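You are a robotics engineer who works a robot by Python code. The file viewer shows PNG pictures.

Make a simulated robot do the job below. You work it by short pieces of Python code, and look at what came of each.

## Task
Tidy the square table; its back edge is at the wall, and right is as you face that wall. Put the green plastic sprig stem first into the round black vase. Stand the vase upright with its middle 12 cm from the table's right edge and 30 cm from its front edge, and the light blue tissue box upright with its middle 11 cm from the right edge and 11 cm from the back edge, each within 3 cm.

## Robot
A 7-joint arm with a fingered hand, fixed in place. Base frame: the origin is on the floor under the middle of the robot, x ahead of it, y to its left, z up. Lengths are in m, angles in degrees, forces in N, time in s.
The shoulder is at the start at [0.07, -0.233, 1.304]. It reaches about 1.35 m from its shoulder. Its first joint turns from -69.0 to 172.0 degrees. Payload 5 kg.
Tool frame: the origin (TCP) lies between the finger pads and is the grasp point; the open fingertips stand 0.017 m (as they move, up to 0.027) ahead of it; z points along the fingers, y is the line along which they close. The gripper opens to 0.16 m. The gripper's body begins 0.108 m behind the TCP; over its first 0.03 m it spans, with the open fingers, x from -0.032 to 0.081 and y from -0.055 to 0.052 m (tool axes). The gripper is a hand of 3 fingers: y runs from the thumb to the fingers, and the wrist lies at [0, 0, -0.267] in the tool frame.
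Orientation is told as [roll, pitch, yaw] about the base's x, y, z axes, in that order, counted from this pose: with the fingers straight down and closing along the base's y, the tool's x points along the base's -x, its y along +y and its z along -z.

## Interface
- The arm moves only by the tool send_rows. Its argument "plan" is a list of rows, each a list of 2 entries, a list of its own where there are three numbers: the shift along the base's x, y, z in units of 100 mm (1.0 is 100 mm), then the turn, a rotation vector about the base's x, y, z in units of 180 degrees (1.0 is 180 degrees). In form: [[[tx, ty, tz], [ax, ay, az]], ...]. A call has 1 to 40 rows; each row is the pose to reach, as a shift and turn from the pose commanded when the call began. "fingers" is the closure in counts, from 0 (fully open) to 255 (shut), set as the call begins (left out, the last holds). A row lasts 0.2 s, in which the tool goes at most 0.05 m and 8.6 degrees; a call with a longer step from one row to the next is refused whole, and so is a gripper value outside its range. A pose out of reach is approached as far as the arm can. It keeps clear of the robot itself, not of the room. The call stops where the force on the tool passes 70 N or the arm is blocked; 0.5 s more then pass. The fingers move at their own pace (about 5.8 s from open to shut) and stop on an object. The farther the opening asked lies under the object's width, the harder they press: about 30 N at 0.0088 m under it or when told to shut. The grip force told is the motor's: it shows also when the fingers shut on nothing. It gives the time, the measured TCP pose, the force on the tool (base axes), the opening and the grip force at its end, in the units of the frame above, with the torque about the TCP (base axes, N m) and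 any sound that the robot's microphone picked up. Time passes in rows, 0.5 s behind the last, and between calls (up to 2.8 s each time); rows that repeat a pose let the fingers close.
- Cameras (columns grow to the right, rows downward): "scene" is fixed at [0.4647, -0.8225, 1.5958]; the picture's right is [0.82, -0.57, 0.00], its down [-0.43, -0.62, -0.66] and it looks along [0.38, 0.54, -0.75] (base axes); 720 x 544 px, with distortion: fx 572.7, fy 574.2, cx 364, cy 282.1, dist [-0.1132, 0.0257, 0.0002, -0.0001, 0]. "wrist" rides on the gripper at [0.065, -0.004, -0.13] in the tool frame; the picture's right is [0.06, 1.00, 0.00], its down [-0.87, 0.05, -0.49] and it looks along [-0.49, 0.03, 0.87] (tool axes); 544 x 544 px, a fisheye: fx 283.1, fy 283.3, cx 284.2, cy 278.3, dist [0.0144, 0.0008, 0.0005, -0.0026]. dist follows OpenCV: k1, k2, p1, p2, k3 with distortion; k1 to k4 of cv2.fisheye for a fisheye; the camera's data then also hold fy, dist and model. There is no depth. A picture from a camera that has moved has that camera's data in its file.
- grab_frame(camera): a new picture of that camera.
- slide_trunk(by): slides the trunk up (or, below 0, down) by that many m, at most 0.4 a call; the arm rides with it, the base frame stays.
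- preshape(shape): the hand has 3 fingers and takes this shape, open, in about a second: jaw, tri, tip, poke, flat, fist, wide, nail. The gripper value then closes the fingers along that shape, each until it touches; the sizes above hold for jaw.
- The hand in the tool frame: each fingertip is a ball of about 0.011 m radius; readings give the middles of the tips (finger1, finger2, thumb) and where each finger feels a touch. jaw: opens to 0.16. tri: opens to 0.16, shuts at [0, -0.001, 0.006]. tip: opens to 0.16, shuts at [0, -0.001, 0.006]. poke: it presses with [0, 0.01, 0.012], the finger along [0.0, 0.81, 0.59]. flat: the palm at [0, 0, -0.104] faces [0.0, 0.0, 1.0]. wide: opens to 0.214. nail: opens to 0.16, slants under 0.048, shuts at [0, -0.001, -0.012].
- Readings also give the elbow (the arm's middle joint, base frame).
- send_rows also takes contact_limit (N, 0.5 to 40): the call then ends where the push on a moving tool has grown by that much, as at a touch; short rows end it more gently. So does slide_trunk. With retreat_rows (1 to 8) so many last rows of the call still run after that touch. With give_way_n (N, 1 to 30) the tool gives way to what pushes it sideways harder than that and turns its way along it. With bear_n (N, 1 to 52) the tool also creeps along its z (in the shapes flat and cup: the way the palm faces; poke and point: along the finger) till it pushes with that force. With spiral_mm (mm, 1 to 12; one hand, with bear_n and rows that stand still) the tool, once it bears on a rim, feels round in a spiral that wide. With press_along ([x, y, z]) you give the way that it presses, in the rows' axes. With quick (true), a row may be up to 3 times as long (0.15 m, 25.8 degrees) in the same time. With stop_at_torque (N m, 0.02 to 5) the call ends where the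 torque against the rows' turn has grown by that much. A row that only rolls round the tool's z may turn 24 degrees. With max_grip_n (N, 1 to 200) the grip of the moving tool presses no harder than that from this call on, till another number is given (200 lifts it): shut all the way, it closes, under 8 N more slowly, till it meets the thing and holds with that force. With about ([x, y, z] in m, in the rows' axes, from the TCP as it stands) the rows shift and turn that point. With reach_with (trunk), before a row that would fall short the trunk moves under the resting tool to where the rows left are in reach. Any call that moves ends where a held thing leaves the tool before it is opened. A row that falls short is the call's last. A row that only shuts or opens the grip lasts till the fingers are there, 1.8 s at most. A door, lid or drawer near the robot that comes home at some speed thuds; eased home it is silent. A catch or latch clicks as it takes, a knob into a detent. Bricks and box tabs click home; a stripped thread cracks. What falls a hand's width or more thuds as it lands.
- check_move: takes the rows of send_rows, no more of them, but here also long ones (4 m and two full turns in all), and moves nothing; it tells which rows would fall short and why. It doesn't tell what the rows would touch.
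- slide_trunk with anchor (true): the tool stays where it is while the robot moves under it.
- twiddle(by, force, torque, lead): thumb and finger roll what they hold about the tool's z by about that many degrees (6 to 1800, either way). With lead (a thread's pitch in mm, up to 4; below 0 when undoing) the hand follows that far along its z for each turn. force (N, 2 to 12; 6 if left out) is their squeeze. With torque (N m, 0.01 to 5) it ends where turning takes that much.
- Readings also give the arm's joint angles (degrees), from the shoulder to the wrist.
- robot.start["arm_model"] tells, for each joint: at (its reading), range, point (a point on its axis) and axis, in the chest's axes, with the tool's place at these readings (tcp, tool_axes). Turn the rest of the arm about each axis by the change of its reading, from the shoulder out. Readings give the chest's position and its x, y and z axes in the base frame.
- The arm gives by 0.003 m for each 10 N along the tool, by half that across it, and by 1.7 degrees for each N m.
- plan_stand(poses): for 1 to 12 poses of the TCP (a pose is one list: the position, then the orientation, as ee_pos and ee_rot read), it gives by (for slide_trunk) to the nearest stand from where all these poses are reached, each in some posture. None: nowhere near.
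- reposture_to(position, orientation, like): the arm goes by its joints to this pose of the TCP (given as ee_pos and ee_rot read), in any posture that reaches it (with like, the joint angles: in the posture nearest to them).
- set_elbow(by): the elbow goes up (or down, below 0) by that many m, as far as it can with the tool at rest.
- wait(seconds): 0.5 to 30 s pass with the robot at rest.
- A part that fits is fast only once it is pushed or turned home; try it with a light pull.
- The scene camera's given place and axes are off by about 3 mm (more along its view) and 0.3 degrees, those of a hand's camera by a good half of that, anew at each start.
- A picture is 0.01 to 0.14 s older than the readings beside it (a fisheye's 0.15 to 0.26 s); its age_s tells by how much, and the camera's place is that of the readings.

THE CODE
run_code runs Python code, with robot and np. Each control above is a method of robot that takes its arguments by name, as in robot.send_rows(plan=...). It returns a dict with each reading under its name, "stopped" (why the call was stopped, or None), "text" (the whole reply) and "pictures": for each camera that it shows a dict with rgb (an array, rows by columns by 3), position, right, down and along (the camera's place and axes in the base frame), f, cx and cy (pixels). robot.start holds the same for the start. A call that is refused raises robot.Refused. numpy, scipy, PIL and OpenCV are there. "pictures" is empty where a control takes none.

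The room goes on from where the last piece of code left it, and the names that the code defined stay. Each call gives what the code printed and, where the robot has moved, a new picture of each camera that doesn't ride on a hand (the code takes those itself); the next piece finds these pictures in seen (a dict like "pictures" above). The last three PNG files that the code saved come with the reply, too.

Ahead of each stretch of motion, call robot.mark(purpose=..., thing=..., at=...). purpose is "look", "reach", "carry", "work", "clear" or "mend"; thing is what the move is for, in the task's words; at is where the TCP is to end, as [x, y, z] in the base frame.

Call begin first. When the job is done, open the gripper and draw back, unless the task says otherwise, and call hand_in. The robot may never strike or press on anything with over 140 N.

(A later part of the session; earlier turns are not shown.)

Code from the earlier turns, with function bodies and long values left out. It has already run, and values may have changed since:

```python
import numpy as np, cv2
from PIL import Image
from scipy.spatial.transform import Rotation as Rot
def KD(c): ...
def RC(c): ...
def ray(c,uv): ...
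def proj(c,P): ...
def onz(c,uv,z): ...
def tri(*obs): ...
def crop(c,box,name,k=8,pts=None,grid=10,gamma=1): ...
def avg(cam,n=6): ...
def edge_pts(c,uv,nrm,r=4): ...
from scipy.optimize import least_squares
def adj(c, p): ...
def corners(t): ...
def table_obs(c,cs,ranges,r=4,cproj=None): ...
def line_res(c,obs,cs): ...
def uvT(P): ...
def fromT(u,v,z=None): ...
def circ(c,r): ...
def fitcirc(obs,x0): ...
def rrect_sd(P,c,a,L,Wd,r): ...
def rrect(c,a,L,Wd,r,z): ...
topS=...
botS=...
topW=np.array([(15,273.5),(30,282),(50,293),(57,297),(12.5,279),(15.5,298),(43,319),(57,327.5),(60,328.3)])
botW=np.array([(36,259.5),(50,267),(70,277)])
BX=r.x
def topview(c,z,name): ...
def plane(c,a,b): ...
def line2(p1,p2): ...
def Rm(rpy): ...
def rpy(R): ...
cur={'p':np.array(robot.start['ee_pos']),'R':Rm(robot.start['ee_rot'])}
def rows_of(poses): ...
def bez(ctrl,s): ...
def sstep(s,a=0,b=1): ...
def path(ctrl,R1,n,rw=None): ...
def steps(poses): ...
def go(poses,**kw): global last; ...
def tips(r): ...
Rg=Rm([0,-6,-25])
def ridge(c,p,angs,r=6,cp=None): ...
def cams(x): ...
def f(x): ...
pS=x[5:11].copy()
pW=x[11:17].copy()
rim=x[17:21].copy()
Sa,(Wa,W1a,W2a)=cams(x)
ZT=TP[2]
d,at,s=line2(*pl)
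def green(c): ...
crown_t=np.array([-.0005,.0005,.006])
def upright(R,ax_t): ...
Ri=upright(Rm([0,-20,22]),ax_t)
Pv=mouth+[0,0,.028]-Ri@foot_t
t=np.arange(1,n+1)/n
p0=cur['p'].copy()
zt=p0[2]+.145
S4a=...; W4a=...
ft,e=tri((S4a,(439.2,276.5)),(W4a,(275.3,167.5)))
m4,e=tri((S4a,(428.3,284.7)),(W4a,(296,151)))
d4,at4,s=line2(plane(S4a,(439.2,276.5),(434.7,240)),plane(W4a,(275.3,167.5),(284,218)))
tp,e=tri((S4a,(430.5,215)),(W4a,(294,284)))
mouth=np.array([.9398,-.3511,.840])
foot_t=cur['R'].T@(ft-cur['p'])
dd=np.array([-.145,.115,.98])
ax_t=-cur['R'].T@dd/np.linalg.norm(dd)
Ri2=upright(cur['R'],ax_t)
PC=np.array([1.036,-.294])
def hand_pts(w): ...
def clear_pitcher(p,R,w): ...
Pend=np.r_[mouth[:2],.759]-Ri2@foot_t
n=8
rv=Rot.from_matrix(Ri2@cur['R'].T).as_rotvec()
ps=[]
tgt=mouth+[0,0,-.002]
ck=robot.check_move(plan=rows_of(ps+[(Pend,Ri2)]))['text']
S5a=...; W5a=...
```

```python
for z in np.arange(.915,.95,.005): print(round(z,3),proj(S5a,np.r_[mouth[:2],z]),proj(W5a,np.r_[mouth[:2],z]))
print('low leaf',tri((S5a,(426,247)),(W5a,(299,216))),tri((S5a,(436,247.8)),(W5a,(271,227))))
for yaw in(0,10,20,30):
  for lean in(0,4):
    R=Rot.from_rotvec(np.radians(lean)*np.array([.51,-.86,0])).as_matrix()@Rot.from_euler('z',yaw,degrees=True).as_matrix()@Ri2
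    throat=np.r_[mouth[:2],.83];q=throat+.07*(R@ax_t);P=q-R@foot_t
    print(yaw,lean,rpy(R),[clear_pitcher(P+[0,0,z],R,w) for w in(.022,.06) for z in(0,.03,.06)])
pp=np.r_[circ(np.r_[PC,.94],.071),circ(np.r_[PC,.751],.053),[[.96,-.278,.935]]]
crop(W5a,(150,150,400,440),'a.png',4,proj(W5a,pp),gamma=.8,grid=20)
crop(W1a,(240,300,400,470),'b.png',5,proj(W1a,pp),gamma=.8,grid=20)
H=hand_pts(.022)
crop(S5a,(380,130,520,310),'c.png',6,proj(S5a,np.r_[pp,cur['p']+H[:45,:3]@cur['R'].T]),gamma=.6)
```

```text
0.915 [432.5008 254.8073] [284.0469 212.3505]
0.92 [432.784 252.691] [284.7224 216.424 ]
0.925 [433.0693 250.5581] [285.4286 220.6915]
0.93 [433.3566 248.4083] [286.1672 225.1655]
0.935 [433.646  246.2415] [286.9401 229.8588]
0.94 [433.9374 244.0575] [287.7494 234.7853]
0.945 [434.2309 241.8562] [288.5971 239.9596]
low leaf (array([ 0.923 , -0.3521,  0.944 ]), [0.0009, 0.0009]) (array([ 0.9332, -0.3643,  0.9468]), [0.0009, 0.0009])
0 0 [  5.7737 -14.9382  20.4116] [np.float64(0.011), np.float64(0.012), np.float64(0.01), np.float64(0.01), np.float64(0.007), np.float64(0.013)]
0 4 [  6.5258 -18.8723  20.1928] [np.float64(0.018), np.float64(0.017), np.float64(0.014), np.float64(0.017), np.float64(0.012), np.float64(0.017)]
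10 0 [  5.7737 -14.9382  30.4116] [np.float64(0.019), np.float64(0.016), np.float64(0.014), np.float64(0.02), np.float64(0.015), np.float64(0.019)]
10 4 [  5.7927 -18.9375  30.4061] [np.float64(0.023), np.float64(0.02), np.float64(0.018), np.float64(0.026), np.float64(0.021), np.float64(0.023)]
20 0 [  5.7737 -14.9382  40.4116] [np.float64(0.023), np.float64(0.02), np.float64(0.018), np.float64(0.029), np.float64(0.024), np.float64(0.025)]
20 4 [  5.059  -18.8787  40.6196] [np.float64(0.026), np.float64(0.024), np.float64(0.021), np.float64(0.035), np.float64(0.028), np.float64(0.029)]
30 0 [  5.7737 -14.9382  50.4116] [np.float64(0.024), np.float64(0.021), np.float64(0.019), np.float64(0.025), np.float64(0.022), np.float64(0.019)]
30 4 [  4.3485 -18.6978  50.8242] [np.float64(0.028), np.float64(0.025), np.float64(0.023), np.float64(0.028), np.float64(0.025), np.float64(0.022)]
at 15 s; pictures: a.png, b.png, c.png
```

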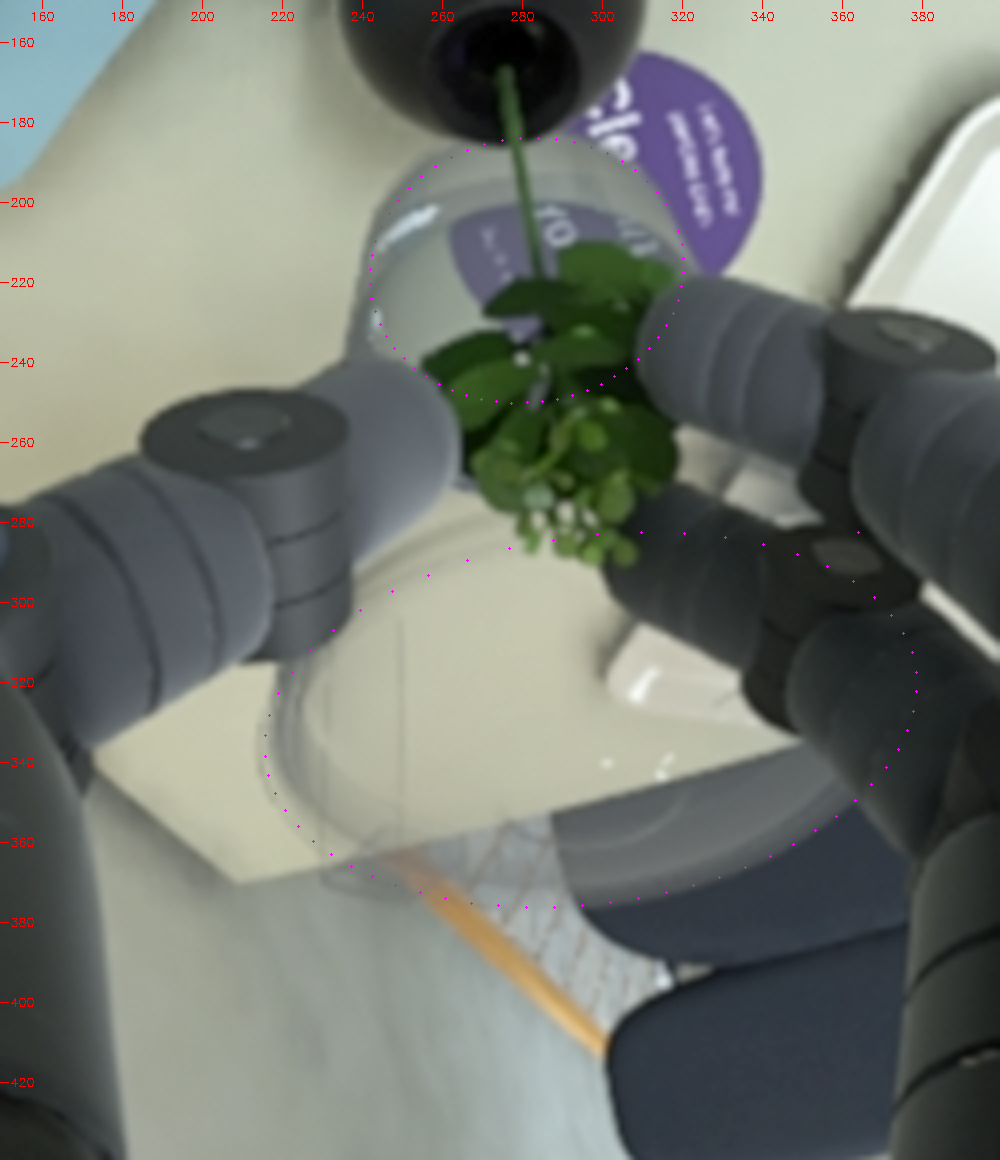

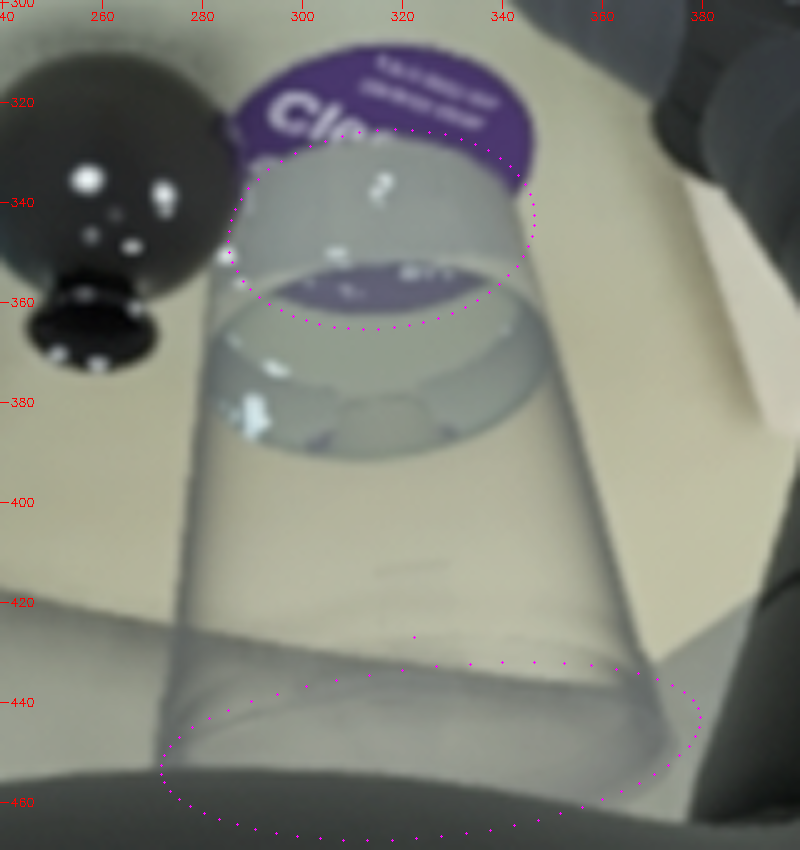

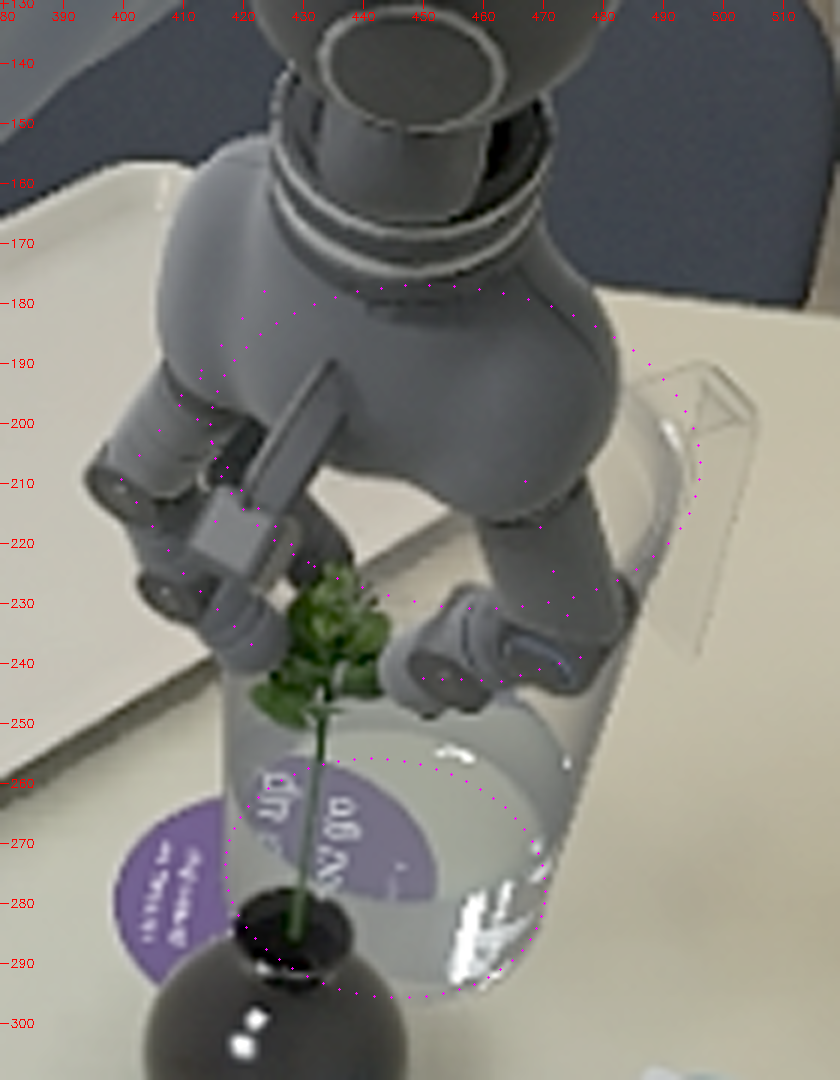

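```python
q0=cur['p']+cur['R']@foot_t;R_0=cur['R'];ps=[]
dz=np.cumsum([.003]+[.005]*14+[.004,.0025,.0015])
for z in dz:
    R=Rot.from_euler('z',20*sstep(z,0,.05),degrees=True).as_matrix()@R_0
    ps.append((q0-[0,0,z]-R@foot_t,R))
print(dz[-1],steps(ps),[float(clear_pitcher(p,R,.022)) for p,R in ps]);ck=robot.check_move(plan=rows_of(ps))['text'];print(ck)
if 'every row is in reach' in ck:
    robot.mark(purpose='carry',thing='green plastic sprig',at=ps[-1][0].tolist())
    go(ps,contact_limit=2.5)
    W6=avg('wrist',4);S6=avg('scene',6);W6a=adj(W6,pW);S6a=adj(S6,pS)
    pp=np.r_[circ(mouth,.0175)[::3],[cur['p']+cur['R']@foot_t]]
    crop(W6a,(200,90,360,310),'a.png',5,proj(W6a,pp),gamma=.6,grid=20)
    crop(S6a,(380,220,480,335),'b.png',9,proj(S6a,pp),gamma=.6)
```

```text
0.081 (np.float64(0.005006351302481392), np.float64(2.9887999999999995)) [0.016, 0.013, 0.012, 0.012, 0.013, 0.015, 0.016, 0.018, 0.019, 0.02, 0.02, 0.021, 0.021, 0.022, 0.022, 0.023, 0.023, 0.023]
every row is in reach
fingertips at the last pose, as now bent (base frame): [[0.918, -0.344, 0.875], [0.942, -0.327, 0.883], [0.958, -0.368, 0.875]]
clock: 19.2
ee_pos: [0.9435, -0.3535, 0.8815]
ee_rot: [6.0, -15.3, 40.1]
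contact_force: [-0.4, -0.8, -0.7]
wrist_torque: [-0.02, -0.01, -0.02]
gripper_width: 0.0218
grasp_force: 7.8
shape: tri
fingertips: [[0.0152, 0.0229, 0.0053], [-0.0159, 0.02, 0.0057], [0.0006, -0.0221, 0.005]]
touch: [[0.0095, 0.0203, 0.0171], [-0.0076, 0.0171, 0.009], [0.0027, -0.0127, 0.0074]]
joint angles: [102.2, 41.5, -122.6, 77.3, -52.3, 20.3, -0.2]
elbow: [0.5047, -0.5808, 1.3769]
joints allow a turn about the tool's z of: [190.0, -180.0]
trunk travel left (down, up): [-0.694, 0.246]
chest position: [0.0065, -0.0057, 1.303]
chest axes: [[1.0, 0.0, -0.0052], [0.0, 1.0, 0.0046], [0.0052, -0.0046, 1.0]]
at 19 s; pictures: scene, a.png, b.png
```

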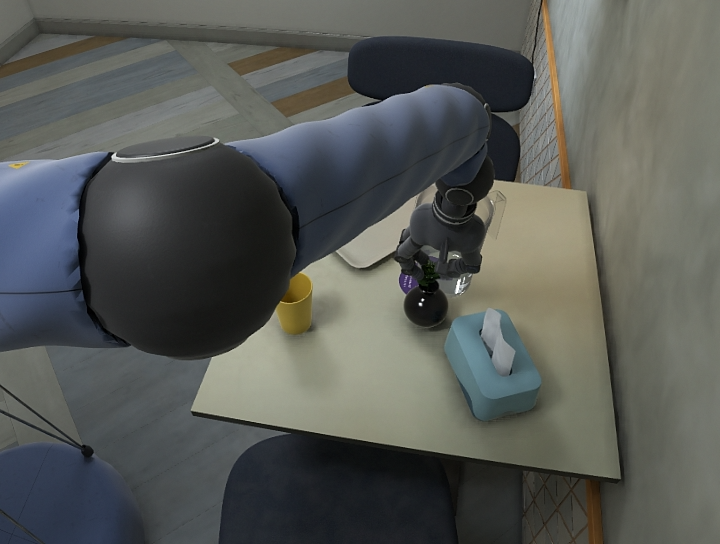

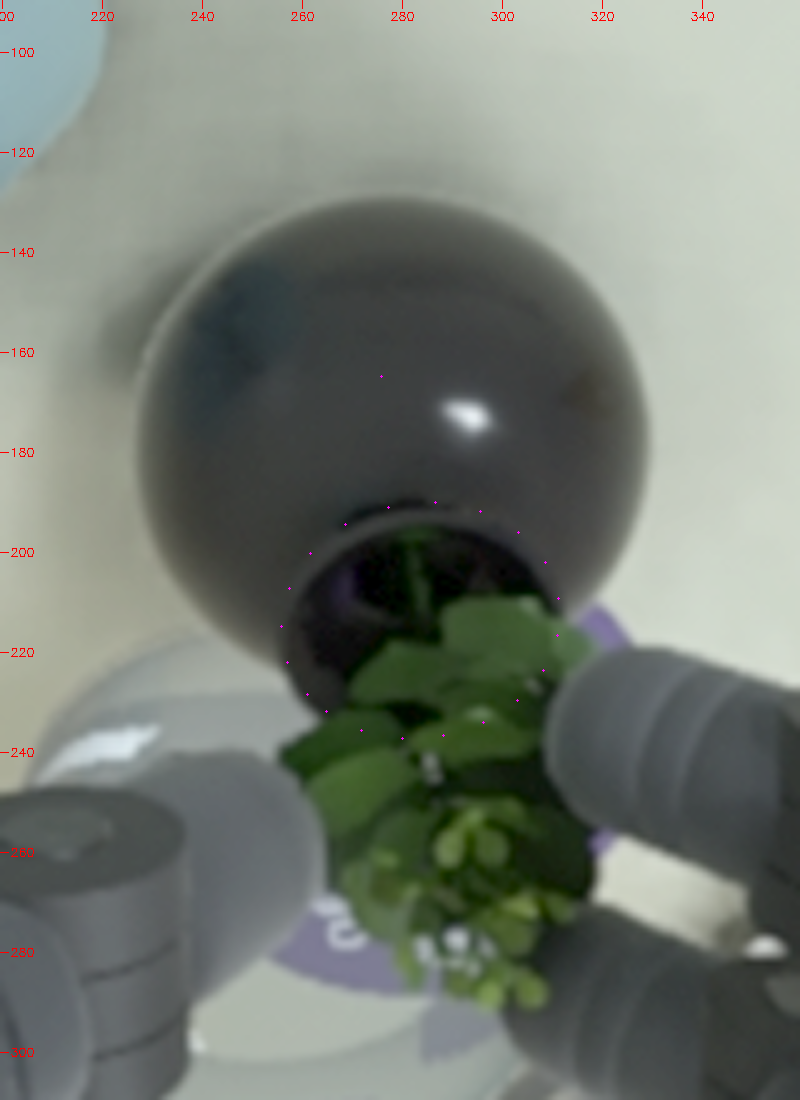

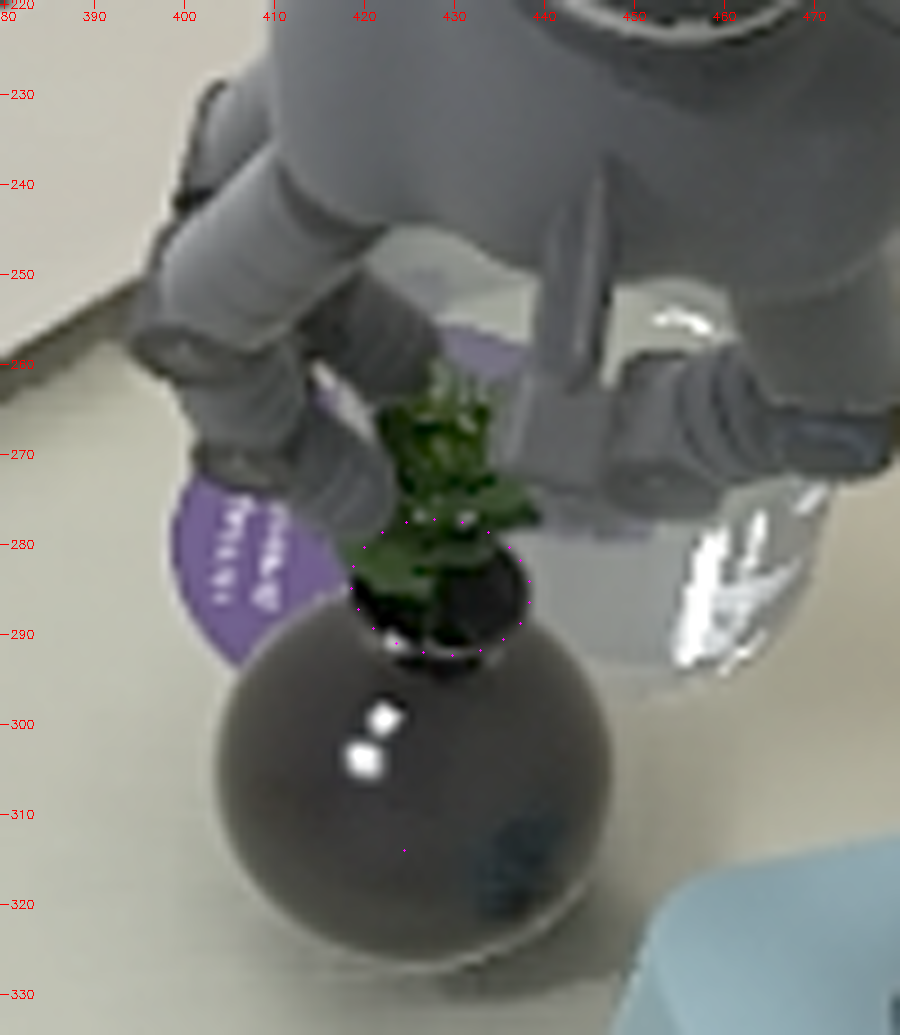

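```python
robot.mark(purpose='clear',thing='green plastic sprig',at=cur['p'].tolist())
go([(cur['p'],cur['R'])]*5,fingers=150)
W7=avg('wrist',4);S7=avg('scene',6);W7a=adj(W7,pW);S7a=adj(S7,pS)
Rs=Rm(robot.start['ee_rot']);p_s=np.array(robot.start['ee_pos'])
for n,a,b in[('thumb prox',(173,88),(92,297)),('thumb dist',(184,113),(108,256)),('f1 prox',(134,54),(486,289)),('f1 dist',(138,73),(463,249))]:
    P,e=tri((Sa,a),(Wa,b));print(n,Rs.T@(P-p_s),e)
Image.fromarray(W7['rgb']).resize((1088,1088),Image.LANCZOS).save('w.png')
crop(S7a,(380,220,480,335),'b.png',9,gamma=.6)
```

```text
clock: 21.4
ee_pos: [0.9435, -0.3537, 0.8816]
ee_rot: [6.0, -15.3, 40.0]
contact_force: [0.5, -0.2, -0.4]
mean force: [-0.08, -0.15, 0.41]
wrist_torque: [0.02, -0.01, 0.03]
gripper_width: 0.0652
grasp_force: 0.1
shape: tri
fingertips: [[0.015, 0.0423, 0.0062], [-0.015, 0.0435, 0.0062], [0.0, -0.0446, 0.0052]]
joint angles: [102.2, 41.5, -122.6, 77.3, -52.3, 20.3, -0.2]
elbow: [0.5047, -0.5808, 1.3769]
joints allow a turn about the tool's z of: [190.0, -180.0]
trunk travel left (down, up): [-0.694, 0.246]
chest position: [0.0065, -0.0058, 1.303]
chest axes: [[1.0, 0.0, -0.0052], [0.0, 1.0, 0.0046], [0.0052, -0.0046, 1.0]]
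thumb prox [ 0.0128 -0.0698 -0.0572] [0.0006, 0.0006]
thumb dist [ 0.0103 -0.0857 -0.0201] [0.0, 0.0]
f1 prox [ 0.0271  0.0649 -0.0628] [0.0003, 0.0003]
f1 dist [ 0.0247  0.0842 -0.0197] [0.0008, 0.0008]
at 21 s; pictures: scene, w.png, b.png
```

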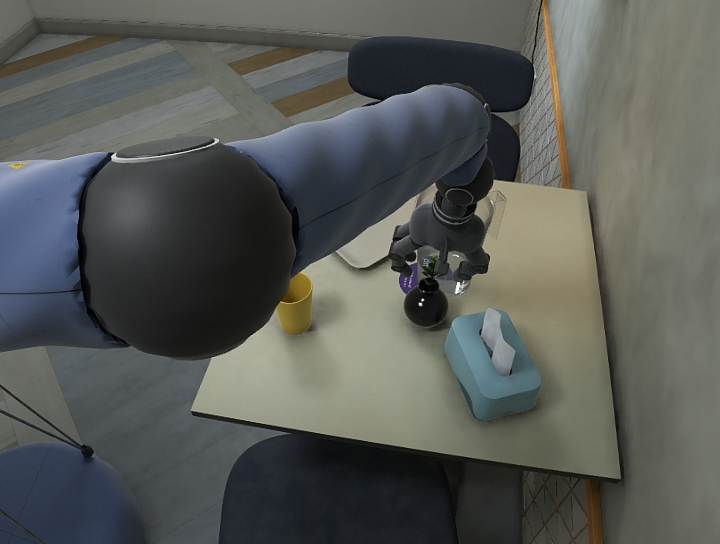

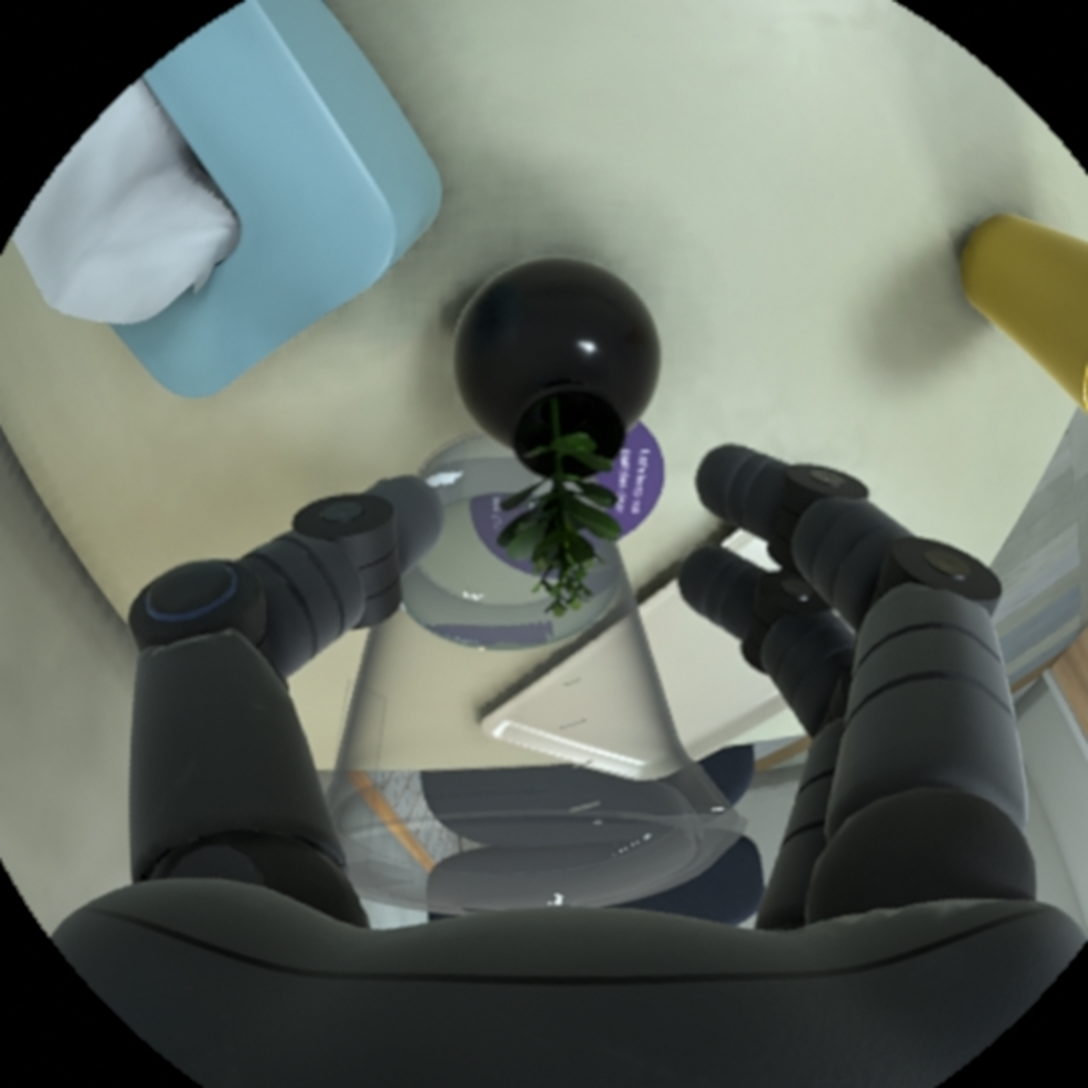

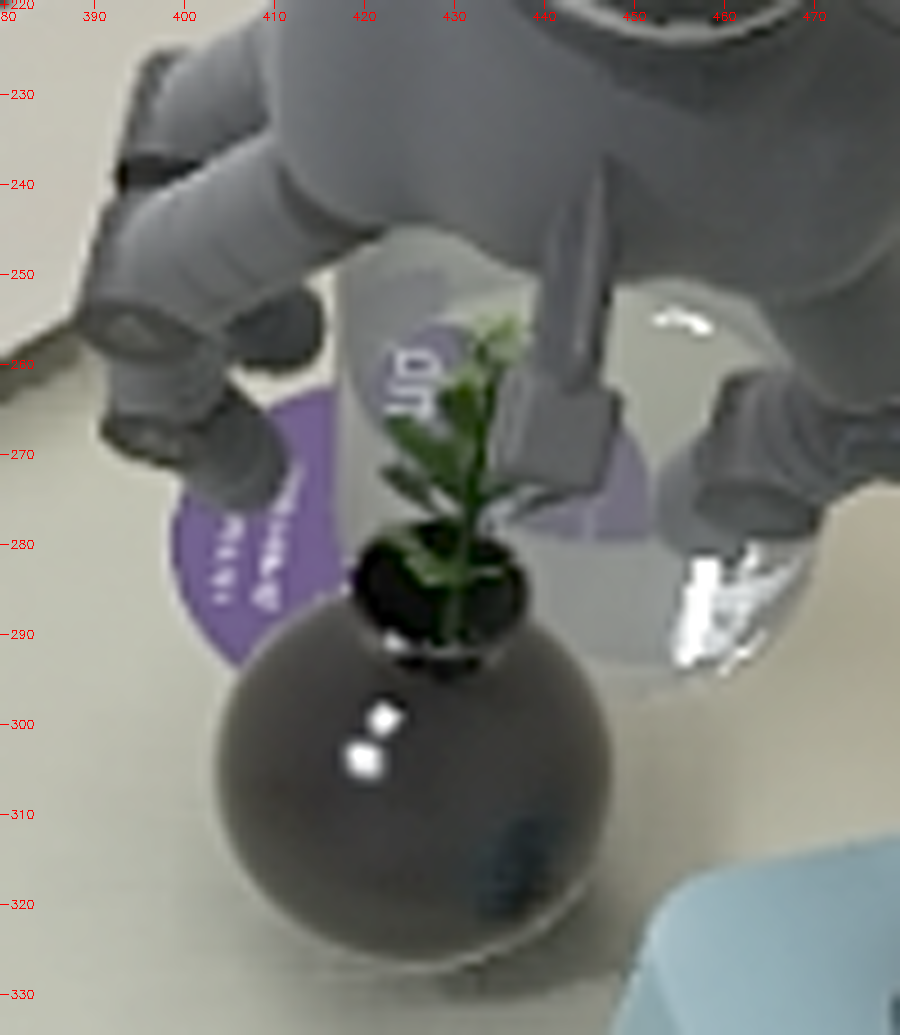

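```python
top7,e=tri((S7a,(434,256)),(W7a,(281,302)));print('sprig top',top7,e)
VC,e=tri((Sa,(425.5,305)),(W4a,(297.8,130.7)),(W1a,(261,335)),(W5a,(273,146.5)),(W6a,(278.3,177.5)));print('vase',VC,e)
print('R',np.linalg.norm(VC-W6a['position'])*np.sin(np.arccos(ray(W6a,(227.3,179))@ray(W6a,(329.5,177)))/2))
topW7=np.array([(130,3),(160,50),(190,97),(196.5,117),(190,137),(150,170),(112,194),(97,198),(82,192),(60,167)])
def f(p):
    return np.concatenate([rrect_sd(onz(c,q,z),p[:2],p[2],p[3]+dd,p[4]+dd,p[5]) for c,q,z,dd in[(Sa,topS,p[6],0),(Sa,botS,ZT,p[7]),(Wa,topW,p[6],0),(Wa,botW,ZT,p[7]),(W7a,topW7,p[6],0)]])
r=least_squares(f,BX,loss='soft_l1',f_scale=.001);BX=r.x;print(BX,np.degrees(BX[2]),r.fun[-10:])
def hand_pts(w):
    h=w/2+.011;o=[]
    for x,s in[(.015,1),(-.015,1),(0,-1)]:
        ch=np.array([[x,s*h,.006,.0115],[x,s*(h*.63+.029),-.019,.015],[x,s*.070,-.058,.018],[x,s*.04,-.104,.017]])
        for a,b in zip(ch,ch[1:]): o+=list(np.linspace(a,b,5))
    for x in(-.033,0,.033):
        for y in np.linspace(-.053,.053,7):
            for z in np.linspace(-.106,-.3,9): o.append([x,y,z,.003])
    o+=[[.07,0,-.135,.02],[-.045,0,-.15,.02]]
    return np.array(o)
def clears(p,R,w):
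    H=hand_pts(w);P=p+H[:,:3]@R.T
    b=(np.hypot(np.maximum(rrect_sd(P,BX[:2],BX[2],BX[3]+.004,BX[4]+.004,BX[5]),0),np.maximum(P[:,2]-BX[6],0))-H[:,3]).min()
    ti=(np.hypot(np.maximum(rrect_sd(P,BX[:2],BX[2],.1,.025,.01),0),np.maximum(P[:,2]-.89,0))-H[:,3]).min()
    sp=np.linspace(mouth,top7,7);sr=np.array([.018,.02,.02,.021,.021,.016,.01])
    s=(np.linalg.norm(P[:,None]-sp,axis=2)-sr-H[:,3:]).min()
    v=(np.linalg.norm(P-VC,axis=1)-.04-H[:,3]).min()
    return np.array([clear_pitcher(p,R,w),b,ti,s,v,(P[:,2]-H[:,3]).min()-ZT]).round(3)
print('pitcher box tissue sprig vase table')
for yaw in(0,10,20,30,40):
    for t in(25,32,40):
        R=Rm([0,-t,yaw]);print(yaw,t,clears(VC-.006*R[:,2],R,.105))
```

```text
sprig top [ 0.9596 -0.3375  0.8896] [0.0017, 0.0017]
vase [ 0.9388 -0.3518  0.7859] [0.0006, 0.0008, 0.0009, 0.0013, 0.0003]
R 0.03957038718647181
[ 0.9498 -0.5139  1.2067  0.1645  0.1027  0.0203  0.8234  0.005 ] 69.1382011643689 [-0.0005 -0.0006 -0.0005 -0.0004  0.      0.003   0.0011  0.0013  0.0011
  0.001 ]
pitcher box tissue sprig vase table
0 25 [ 0.015 -0.01   0.039  0.019  0.012  0.017]
0 32 [ 0.016 -0.008  0.041  0.026  0.012  0.016]
0 40 [ 0.017 -0.007  0.042  0.034  0.012  0.014]
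10 25 [ 0.027 -0.016  0.033  0.02   0.012  0.017]
10 32 [ 0.027 -0.015  0.034  0.029  0.012  0.016]
10 40 [ 0.028 -0.014  0.034  0.036  0.012  0.014]
20 25 [ 0.038 -0.014  0.027  0.021  0.012  0.017]
20 32 [ 0.039 -0.016  0.028  0.03   0.012  0.016]
20 40 [ 0.039 -0.016  0.029  0.037  0.012  0.014]
30 25 [ 0.047 -0.011  0.023  0.021  0.012  0.017]
30 32 [ 0.049 -0.015  0.021  0.031  0.012  0.016]
30 40 [ 0.05  -0.016  0.021  0.038  0.012  0.014]
40 25 [ 0.047 -0.003  0.025  0.021  0.012  0.017]
40 32 [ 0.053 -0.008  0.021  0.031  0.012  0.016]
40 40 [ 0.053 -0.013  0.017  0.038  0.012  0.014]
at 21 s; pictures: none, as the robot has not moved
```

```python
res=[]
for yaw in range(-20,80,10):
    for t in(15,20,25,30,35,45,55):
        for ro in(0,-10,-15,-20,-25):
            R=Rm([ro,-t,yaw]);c=clears(VC-.006*R[:,2]+[0,0,.001],R,.105);res.append((min(c[:4].min(),c[5]+.008),yaw,t,ro,c))
res.sort(key=lambda a:-a[0])
for ro in(0,-10,-15,-20):
    for a in [a for a in res if a[3]==ro][:8]: print(a[1:])
    print()
```

```text
(60, 20, 0, array([0.031, 0.02 , 0.025, 0.015, 0.012, 0.019]))
(60, 25, 0, array([0.031, 0.015, 0.018, 0.021, 0.012, 0.018]))
(70, 20, 0, array([0.02 , 0.031, 0.024, 0.014, 0.012, 0.019]))
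(70, 25, 0, array([0.02 , 0.025, 0.012, 0.02 , 0.012, 0.018]))
(50, 15, 0, array([0.019, 0.014, 0.035, 0.01 , 0.012, 0.021]))
(50, 20, 0, array([0.033, 0.01 , 0.032, 0.015, 0.012, 0.019]))
(60, 15, 0, array([0.02 , 0.024, 0.032, 0.01 , 0.012, 0.021]))
(60, 30, 0, array([0.031, 0.01 , 0.016, 0.027, 0.012, 0.017]))

(60, 20, -10, array([0.034, 0.022, 0.042, 0.016, 0.012, 0.009]))
(60, 25, -10, array([0.035, 0.017, 0.038, 0.022, 0.012, 0.008]))
(70, 20, -10, array([0.023, 0.031, 0.035, 0.016, 0.012, 0.009]))
(70, 25, -10, array([0.024, 0.026, 0.029, 0.022, 0.012, 0.008]))
(70, 30, -10, array([0.025, 0.02 , 0.024, 0.028, 0.012, 0.007]))
(70, 35, -10, array([0.026, 0.014, 0.021, 0.033, 0.012, 0.007]))
(50, 20, -10, array([0.043, 0.013, 0.039, 0.017, 0.012, 0.009]))
(60, 15, -10, array([0.029, 0.027, 0.046, 0.012, 0.012, 0.01 ]))

(50, 20, -15, array([0.046, 0.014, 0.042, 0.017, 0.012, 0.004]))
(60, 20, -15, array([0.035, 0.023, 0.047, 0.015, 0.012, 0.004]))
(70, 20, -15, array([0.024, 0.031, 0.042, 0.014, 0.012, 0.004]))
(50, 15, -15, array([0.035, 0.018, 0.047, 0.011, 0.012, 0.005]))
(60, 25, -15, array([0.036, 0.018, 0.041, 0.022, 0.012, 0.003]))
(60, 30, -15, array([0.038, 0.013, 0.036, 0.027, 0.012, 0.003]))
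(70, 25, -15, array([0.026, 0.026, 0.037, 0.02 , 0.012, 0.003]))
(70, 30, -15, array([0.027, 0.021, 0.033, 0.026, 0.012, 0.003]))

(40, 15, -20, array([ 0.027,  0.012,  0.048,  0.01 ,  0.012, -0.   ]))
(50, 15, -20, array([ 0.037,  0.019,  0.051,  0.009,  0.012, -0.   ]))
(40, 20, -20, array([ 0.041,  0.008,  0.045,  0.016,  0.012, -0.001]))
(50, 20, -20, array([ 0.046,  0.016,  0.046,  0.015,  0.012, -0.001]))
(60, 15, -20, array([ 0.034,  0.028,  0.055,  0.007,  0.012, -0.   ]))
(60, 20, -20, array([ 0.036,  0.024,  0.049,  0.013,  0.012, -0.001]))
(70, 20, -20, array([ 0.026,  0.032,  0.05 ,  0.011,  0.012, -0.001]))
(50, 25, -20, array([ 0.048,  0.012,  0.041,  0.021,  0.012, -0.002]))
at 21 s; pictures: none, as the robot has not moved
```

```python
Rv=Rm([-2,-24,63]);Gv=VC+[0,0,-.001]-.006*Rv[:,2]+.0005*Rv[:,1]
ps=path([Gv+[-.008,-.006,.05],Gv],Rv,14,rw=(0,.6));print(steps(ps))
cl=np.array([clears(p,R,min(.105,.065+.025*.2*(i+1))) for i,(p,R) in enumerate(ps)]);print(cl)
ck=robot.check_move(plan=rows_of(ps))['text'];print(ck)
if 'every row is in reach' in ck and cl.min()>.007:
    robot.mark(purpose='reach',thing='round black vase',at=Gv.tolist())
    go(ps,fingers=87)
    W8=avg('wrist',4);S8=avg('scene',4);W8a=adj(W8,pW);S8a=adj(S8,pS);print(tips(last))
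    crop(W8a,(0,0,544,544),'w.png',2,proj(W8a,circ(VC,.04)),gamma=.7,grid=50)
    crop(S8a,(370,220,540,380),'b.png',6,gamma=.6)
```

```text
(np.float64(0.009962256088218135), np.float64(5.718017493759976))
[[0.032 0.053 0.045 0.012 0.047 0.109]
 [0.035 0.049 0.042 0.015 0.045 0.105]
 [0.038 0.045 0.04  0.018 0.042 0.099]
 [0.038 0.041 0.038 0.021 0.037 0.093]
 [0.036 0.039 0.037 0.025 0.033 0.086]
 [0.033 0.038 0.039 0.026 0.028 0.074]
 [0.03  0.036 0.038 0.029 0.023 0.062]
 [0.029 0.032 0.03  0.031 0.021 0.051]
 [0.029 0.028 0.025 0.032 0.016 0.041]
 [0.029 0.025 0.023 0.031 0.013 0.033]
 [0.029 0.022 0.023 0.027 0.012 0.025]
 [0.029 0.02  0.022 0.022 0.011 0.019]
 [0.029 0.019 0.021 0.019 0.011 0.016]
 [0.029 0.018 0.02  0.018 0.011 0.014]]
every row is in reach
fingertips at the last pose, as now bent (base frame): [[0.894, -0.343, 0.777], [0.906, -0.319, 0.79], [0.977, -0.372, 0.787]]
clock: 24.7
ee_pos: [0.9384, -0.3517, 0.7896]
ee_rot: [-1.7, -24.3, 63.0]
contact_force: [0.6, 0.1, -1.0]
wrist_torque: [0.01, 0.01, 0.02]
gripper_width: 0.1033
grasp_force: 0.1
shape: tri
fingertips: [[0.0151, 0.0622, 0.0072], [-0.0157, 0.0629, 0.0061], [-0.0005, -0.0651, 0.0046]]
joint angles: [95.6, 44.4, -125.0, 78.3, -36.7, 18.3, -21.6]
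elbow: [0.492, -0.6044, 1.3261]
joints allow a turn about the tool's z of: [210.0, -160.0]
trunk travel left (down, up): [-0.694, 0.246]
chest position: [0.0081, -0.0069, 1.3052]
chest axes: [[1.0, 0.0, -0.005], [0.0, 1.0, 0.0048], [0.005, -0.0048, 1.0]]
[[ 0.8786 -0.3325  0.7751]
 [ 0.8905 -0.3076  0.7888]
 [ 0.9972 -0.3799  0.7874]]
at 25 s; pictures: scene, w.png, b.png
```

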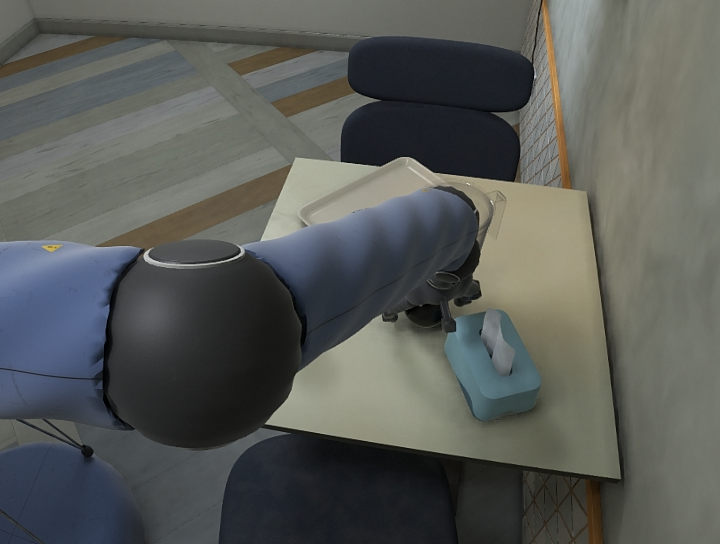

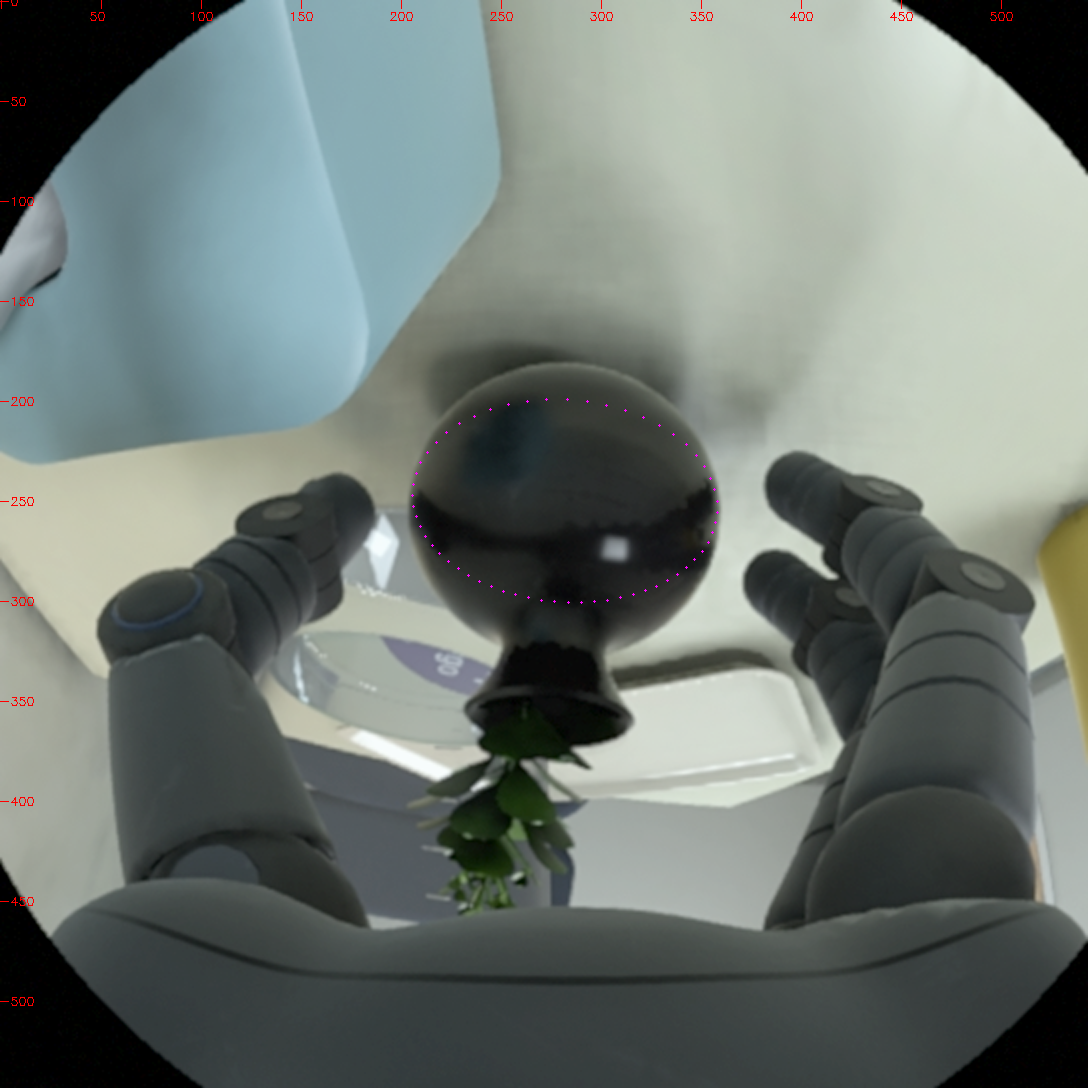

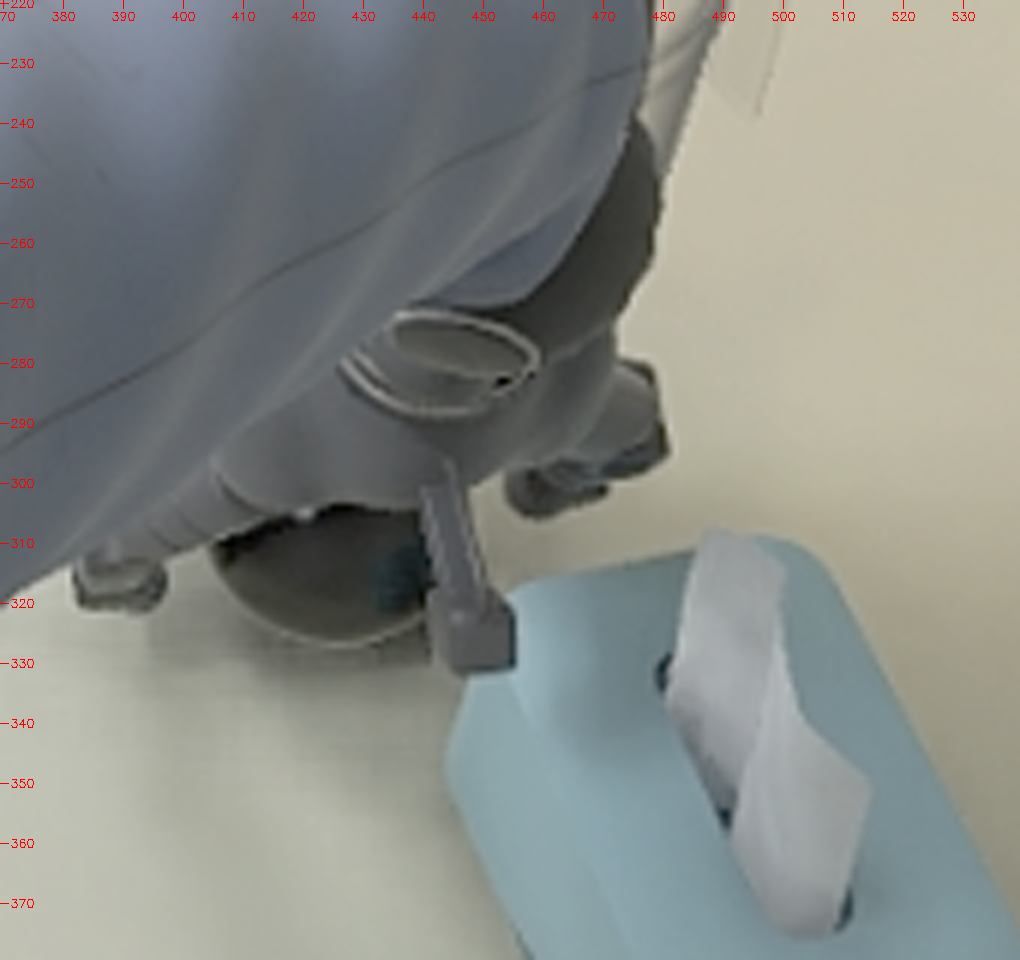

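```python
robot.mark(purpose='reach',thing='round black vase',at=cur['p'].tolist())
go([(cur['p'],cur['R'])]*6,fingers=255,max_grip_n=13)
W9=avg('wrist',3);W9a=adj(W9,pW)
crop(W9a,(0,0,544,544),'w.png',2,proj(W9a,np.r_[circ(VC,.04),circ(np.r_[VC[:2],.841],.0175)]),gamma=.7,grid=50)
```

```text
clock: 27.6
ee_pos: [0.9385, -0.3517, 0.7894]
ee_rot: [-1.7, -24.3, 63.0]
contact_force: [0.3, 0.1, 0.7]
mean force: [0.0, -0.08, 0.04]
wrist_torque: [0.03, 0.03, 0.01]
gripper_width: 0.0721
grasp_force: 12.9
shape: tri
fingertips: [[0.0148, 0.0447, 0.0066], [-0.0147, 0.0449, 0.0058], [0.0001, -0.0502, 0.005]]
touch: [[0.0119, 0.0373, 0.006], [-0.0134, 0.0371, 0.0072], [-0.001, -0.0418, 0.0039]]
joint angles: [95.6, 44.4, -124.9, 78.3, -36.7, 18.3, -21.6]
elbow: [0.492, -0.6044, 1.3261]
joints allow a turn about the tool's z of: [210.0, -160.0]
trunk travel left (down, up): [-0.694, 0.246]
chest position: [0.0083, -0.0069, 1.3052]
chest axes: [[1.0, 0.0, -0.0051], [0.0, 1.0, 0.0049], [0.0051, -0.0049, 1.0]]
at 28 s; pictures: scene, w.png
```

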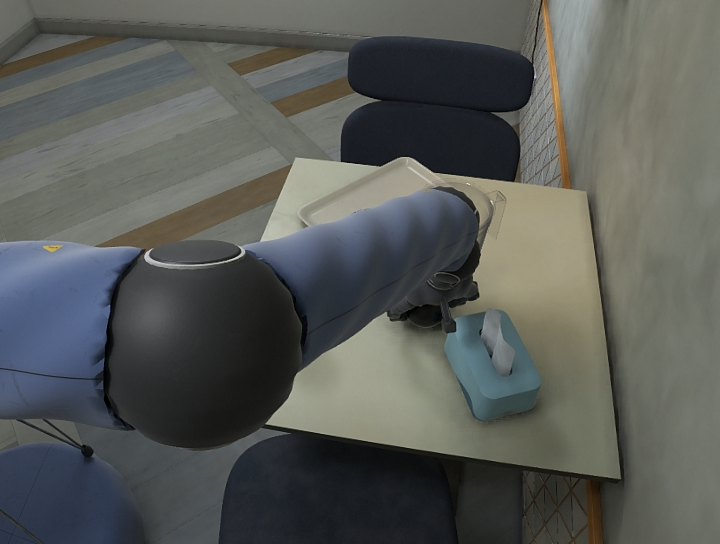

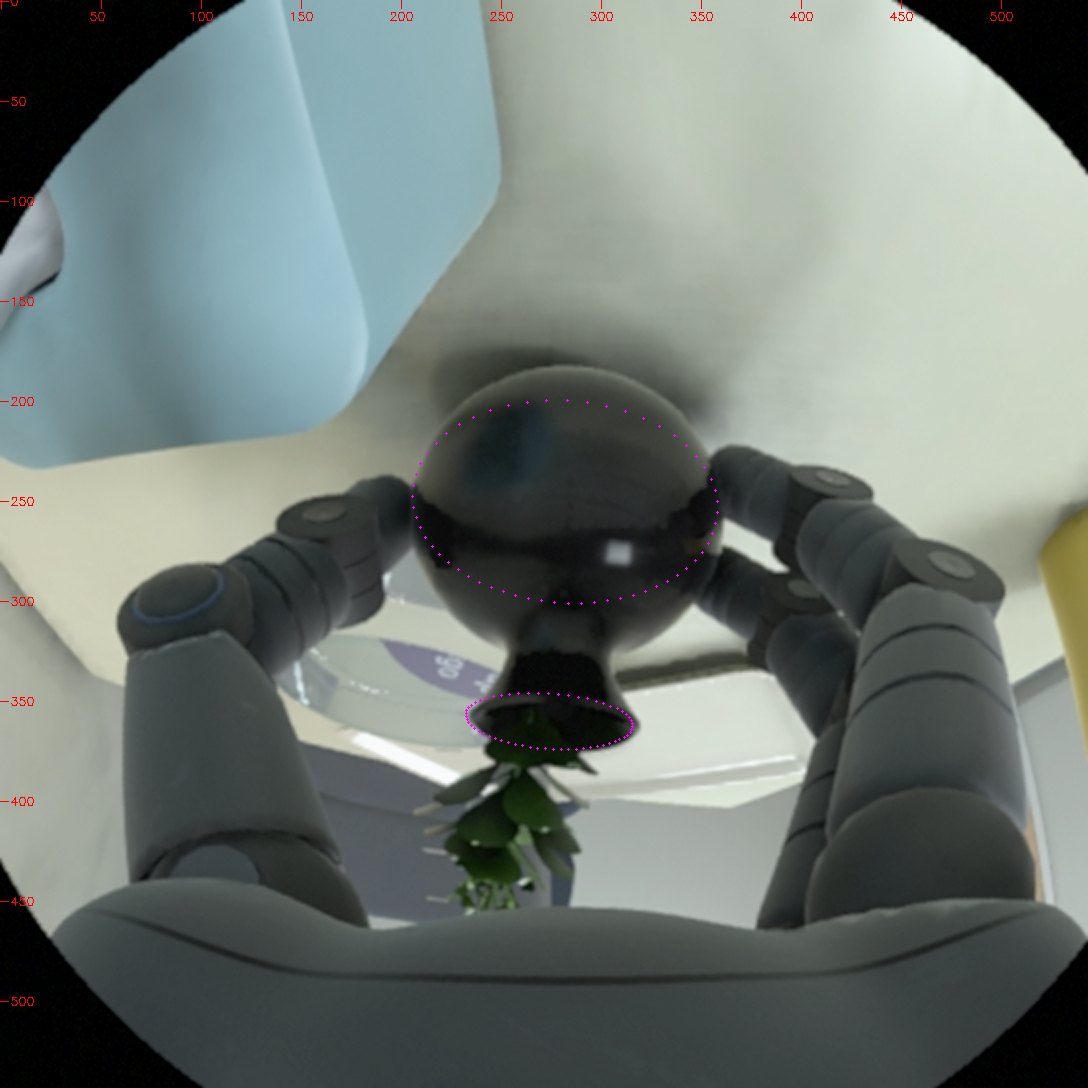

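```python
VT=fromT(.30,.12);off=cur['p']-(VC+[-.0005,.0005,0]);Pt=np.r_[VT[:2]+off[:2],cur['p'][2]];print(VT,Pt)
p0=cur['p'].copy()
ps=path([p0+[-.005,.005,.06],p0+[-.09,0,.05],Pt+[0,0,.06],Pt+[0,0,.005]],Rv,15);print(steps(ps))
def clear_cup(p,R,w):
    H=hand_pts(w);P=p+H[:,:3]@R.T
    return round((np.hypot(np.maximum(np.linalg.norm(P[:,:2]-rim[:2],axis=1)-.038,0),np.maximum(P[:,2]-.853,0))-H[:,3]).min(),3)
cl=np.array([np.r_[clears(p,R,.072)[:3],clear_cup(p,R,.072),rrect_sd((p-off)[None],BX[:2],*BX[2:6])-.043] for p,R in ps]);print(cl)
ck=robot.check_move(plan=rows_of(ps))['text'];print(ck)
if 'every row is in reach' in ck and cl.min()>.015:
    robot.mark(purpose='carry',thing='round black vase',at=Pt.tolist())
    go(ps)
    W10=avg('wrist',3);W10a=adj(W10,pW);vc=cur['p']-off
    crop(W10a,(0,0,544,544),'w.png',2,proj(W10a,np.r_[circ(vc,.04),circ(vc+[0,0,.055],.0175)]),gamma=.7,grid=50)
```

```text
[ 0.7939 -0.4111  0.7509] [ 0.7927 -0.4134  0.7903]
(np.float64(0.020577701737966667), np.float64(3.143351391905974e-15))
[[0.029  0.02   0.021  0.112  0.0306]
 [0.029  0.023  0.025  0.111  0.0313]
 [0.03   0.027  0.028  0.107  0.0322]
 [0.036  0.03   0.037  0.102  0.0334]
 [0.047  0.028  0.04   0.095  0.0355]
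 [0.063  0.028  0.04   0.088  0.0394]
 [0.081  0.029  0.043  0.083  0.0455]
 [0.1    0.034  0.051  0.08   0.0535]
 [0.12   0.042  0.061  0.081  0.0629]
 [0.139  0.049  0.072  0.086  0.0724]
 [0.156  0.054  0.08   0.093  0.0806]
 [0.167  0.055  0.085  0.099  0.0856]
 [0.172  0.054  0.087  0.101  0.0875]
 [0.174  0.052  0.087  0.102  0.0879]
 [0.174  0.052  0.087  0.102  0.088 ]]
every row is in reach
fingertips at the last pose, as now bent (base frame): [[0.747, -0.402, 0.782], [0.76, -0.377, 0.795], [0.837, -0.434, 0.792]]
clock: 30.9
ee_pos: [0.7923, -0.4127, 0.795]
ee_rot: [-1.7, -24.3, 63.0]
contact_force: [-0.7, -0.8, -1.5]
wrist_torque: [-0.02, 0.02, -0.01]
gripper_width: 0.0721
grasp_force: 13.1
shape: tri
fingertips: [[0.0148, 0.0447, 0.0066], [-0.0147, 0.0449, 0.0058], [0.0001, -0.0502, 0.005]]
touch: [[0.0118, 0.037, 0.0064], [-0.0136, 0.0372, 0.0078], [-0.0014, -0.0409, 0.0043]]
joint angles: [98.5, 60.8, -124.3, 97.6, -40.2, 9.6, -25.0]
elbow: [0.3701, -0.7084, 1.3255]
joints allow a turn about the tool's z of: [200.0, -150.0]
trunk travel left (down, up): [-0.694, 0.246]
chest position: [0.0058, -0.0077, 1.3004]
chest axes: [[1.0, -0.0001, -0.0043], [0.0001, 1.0, 0.0056], [0.0043, -0.0056, 1.0]]
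at 31 s; pictures: scene, w.png
```

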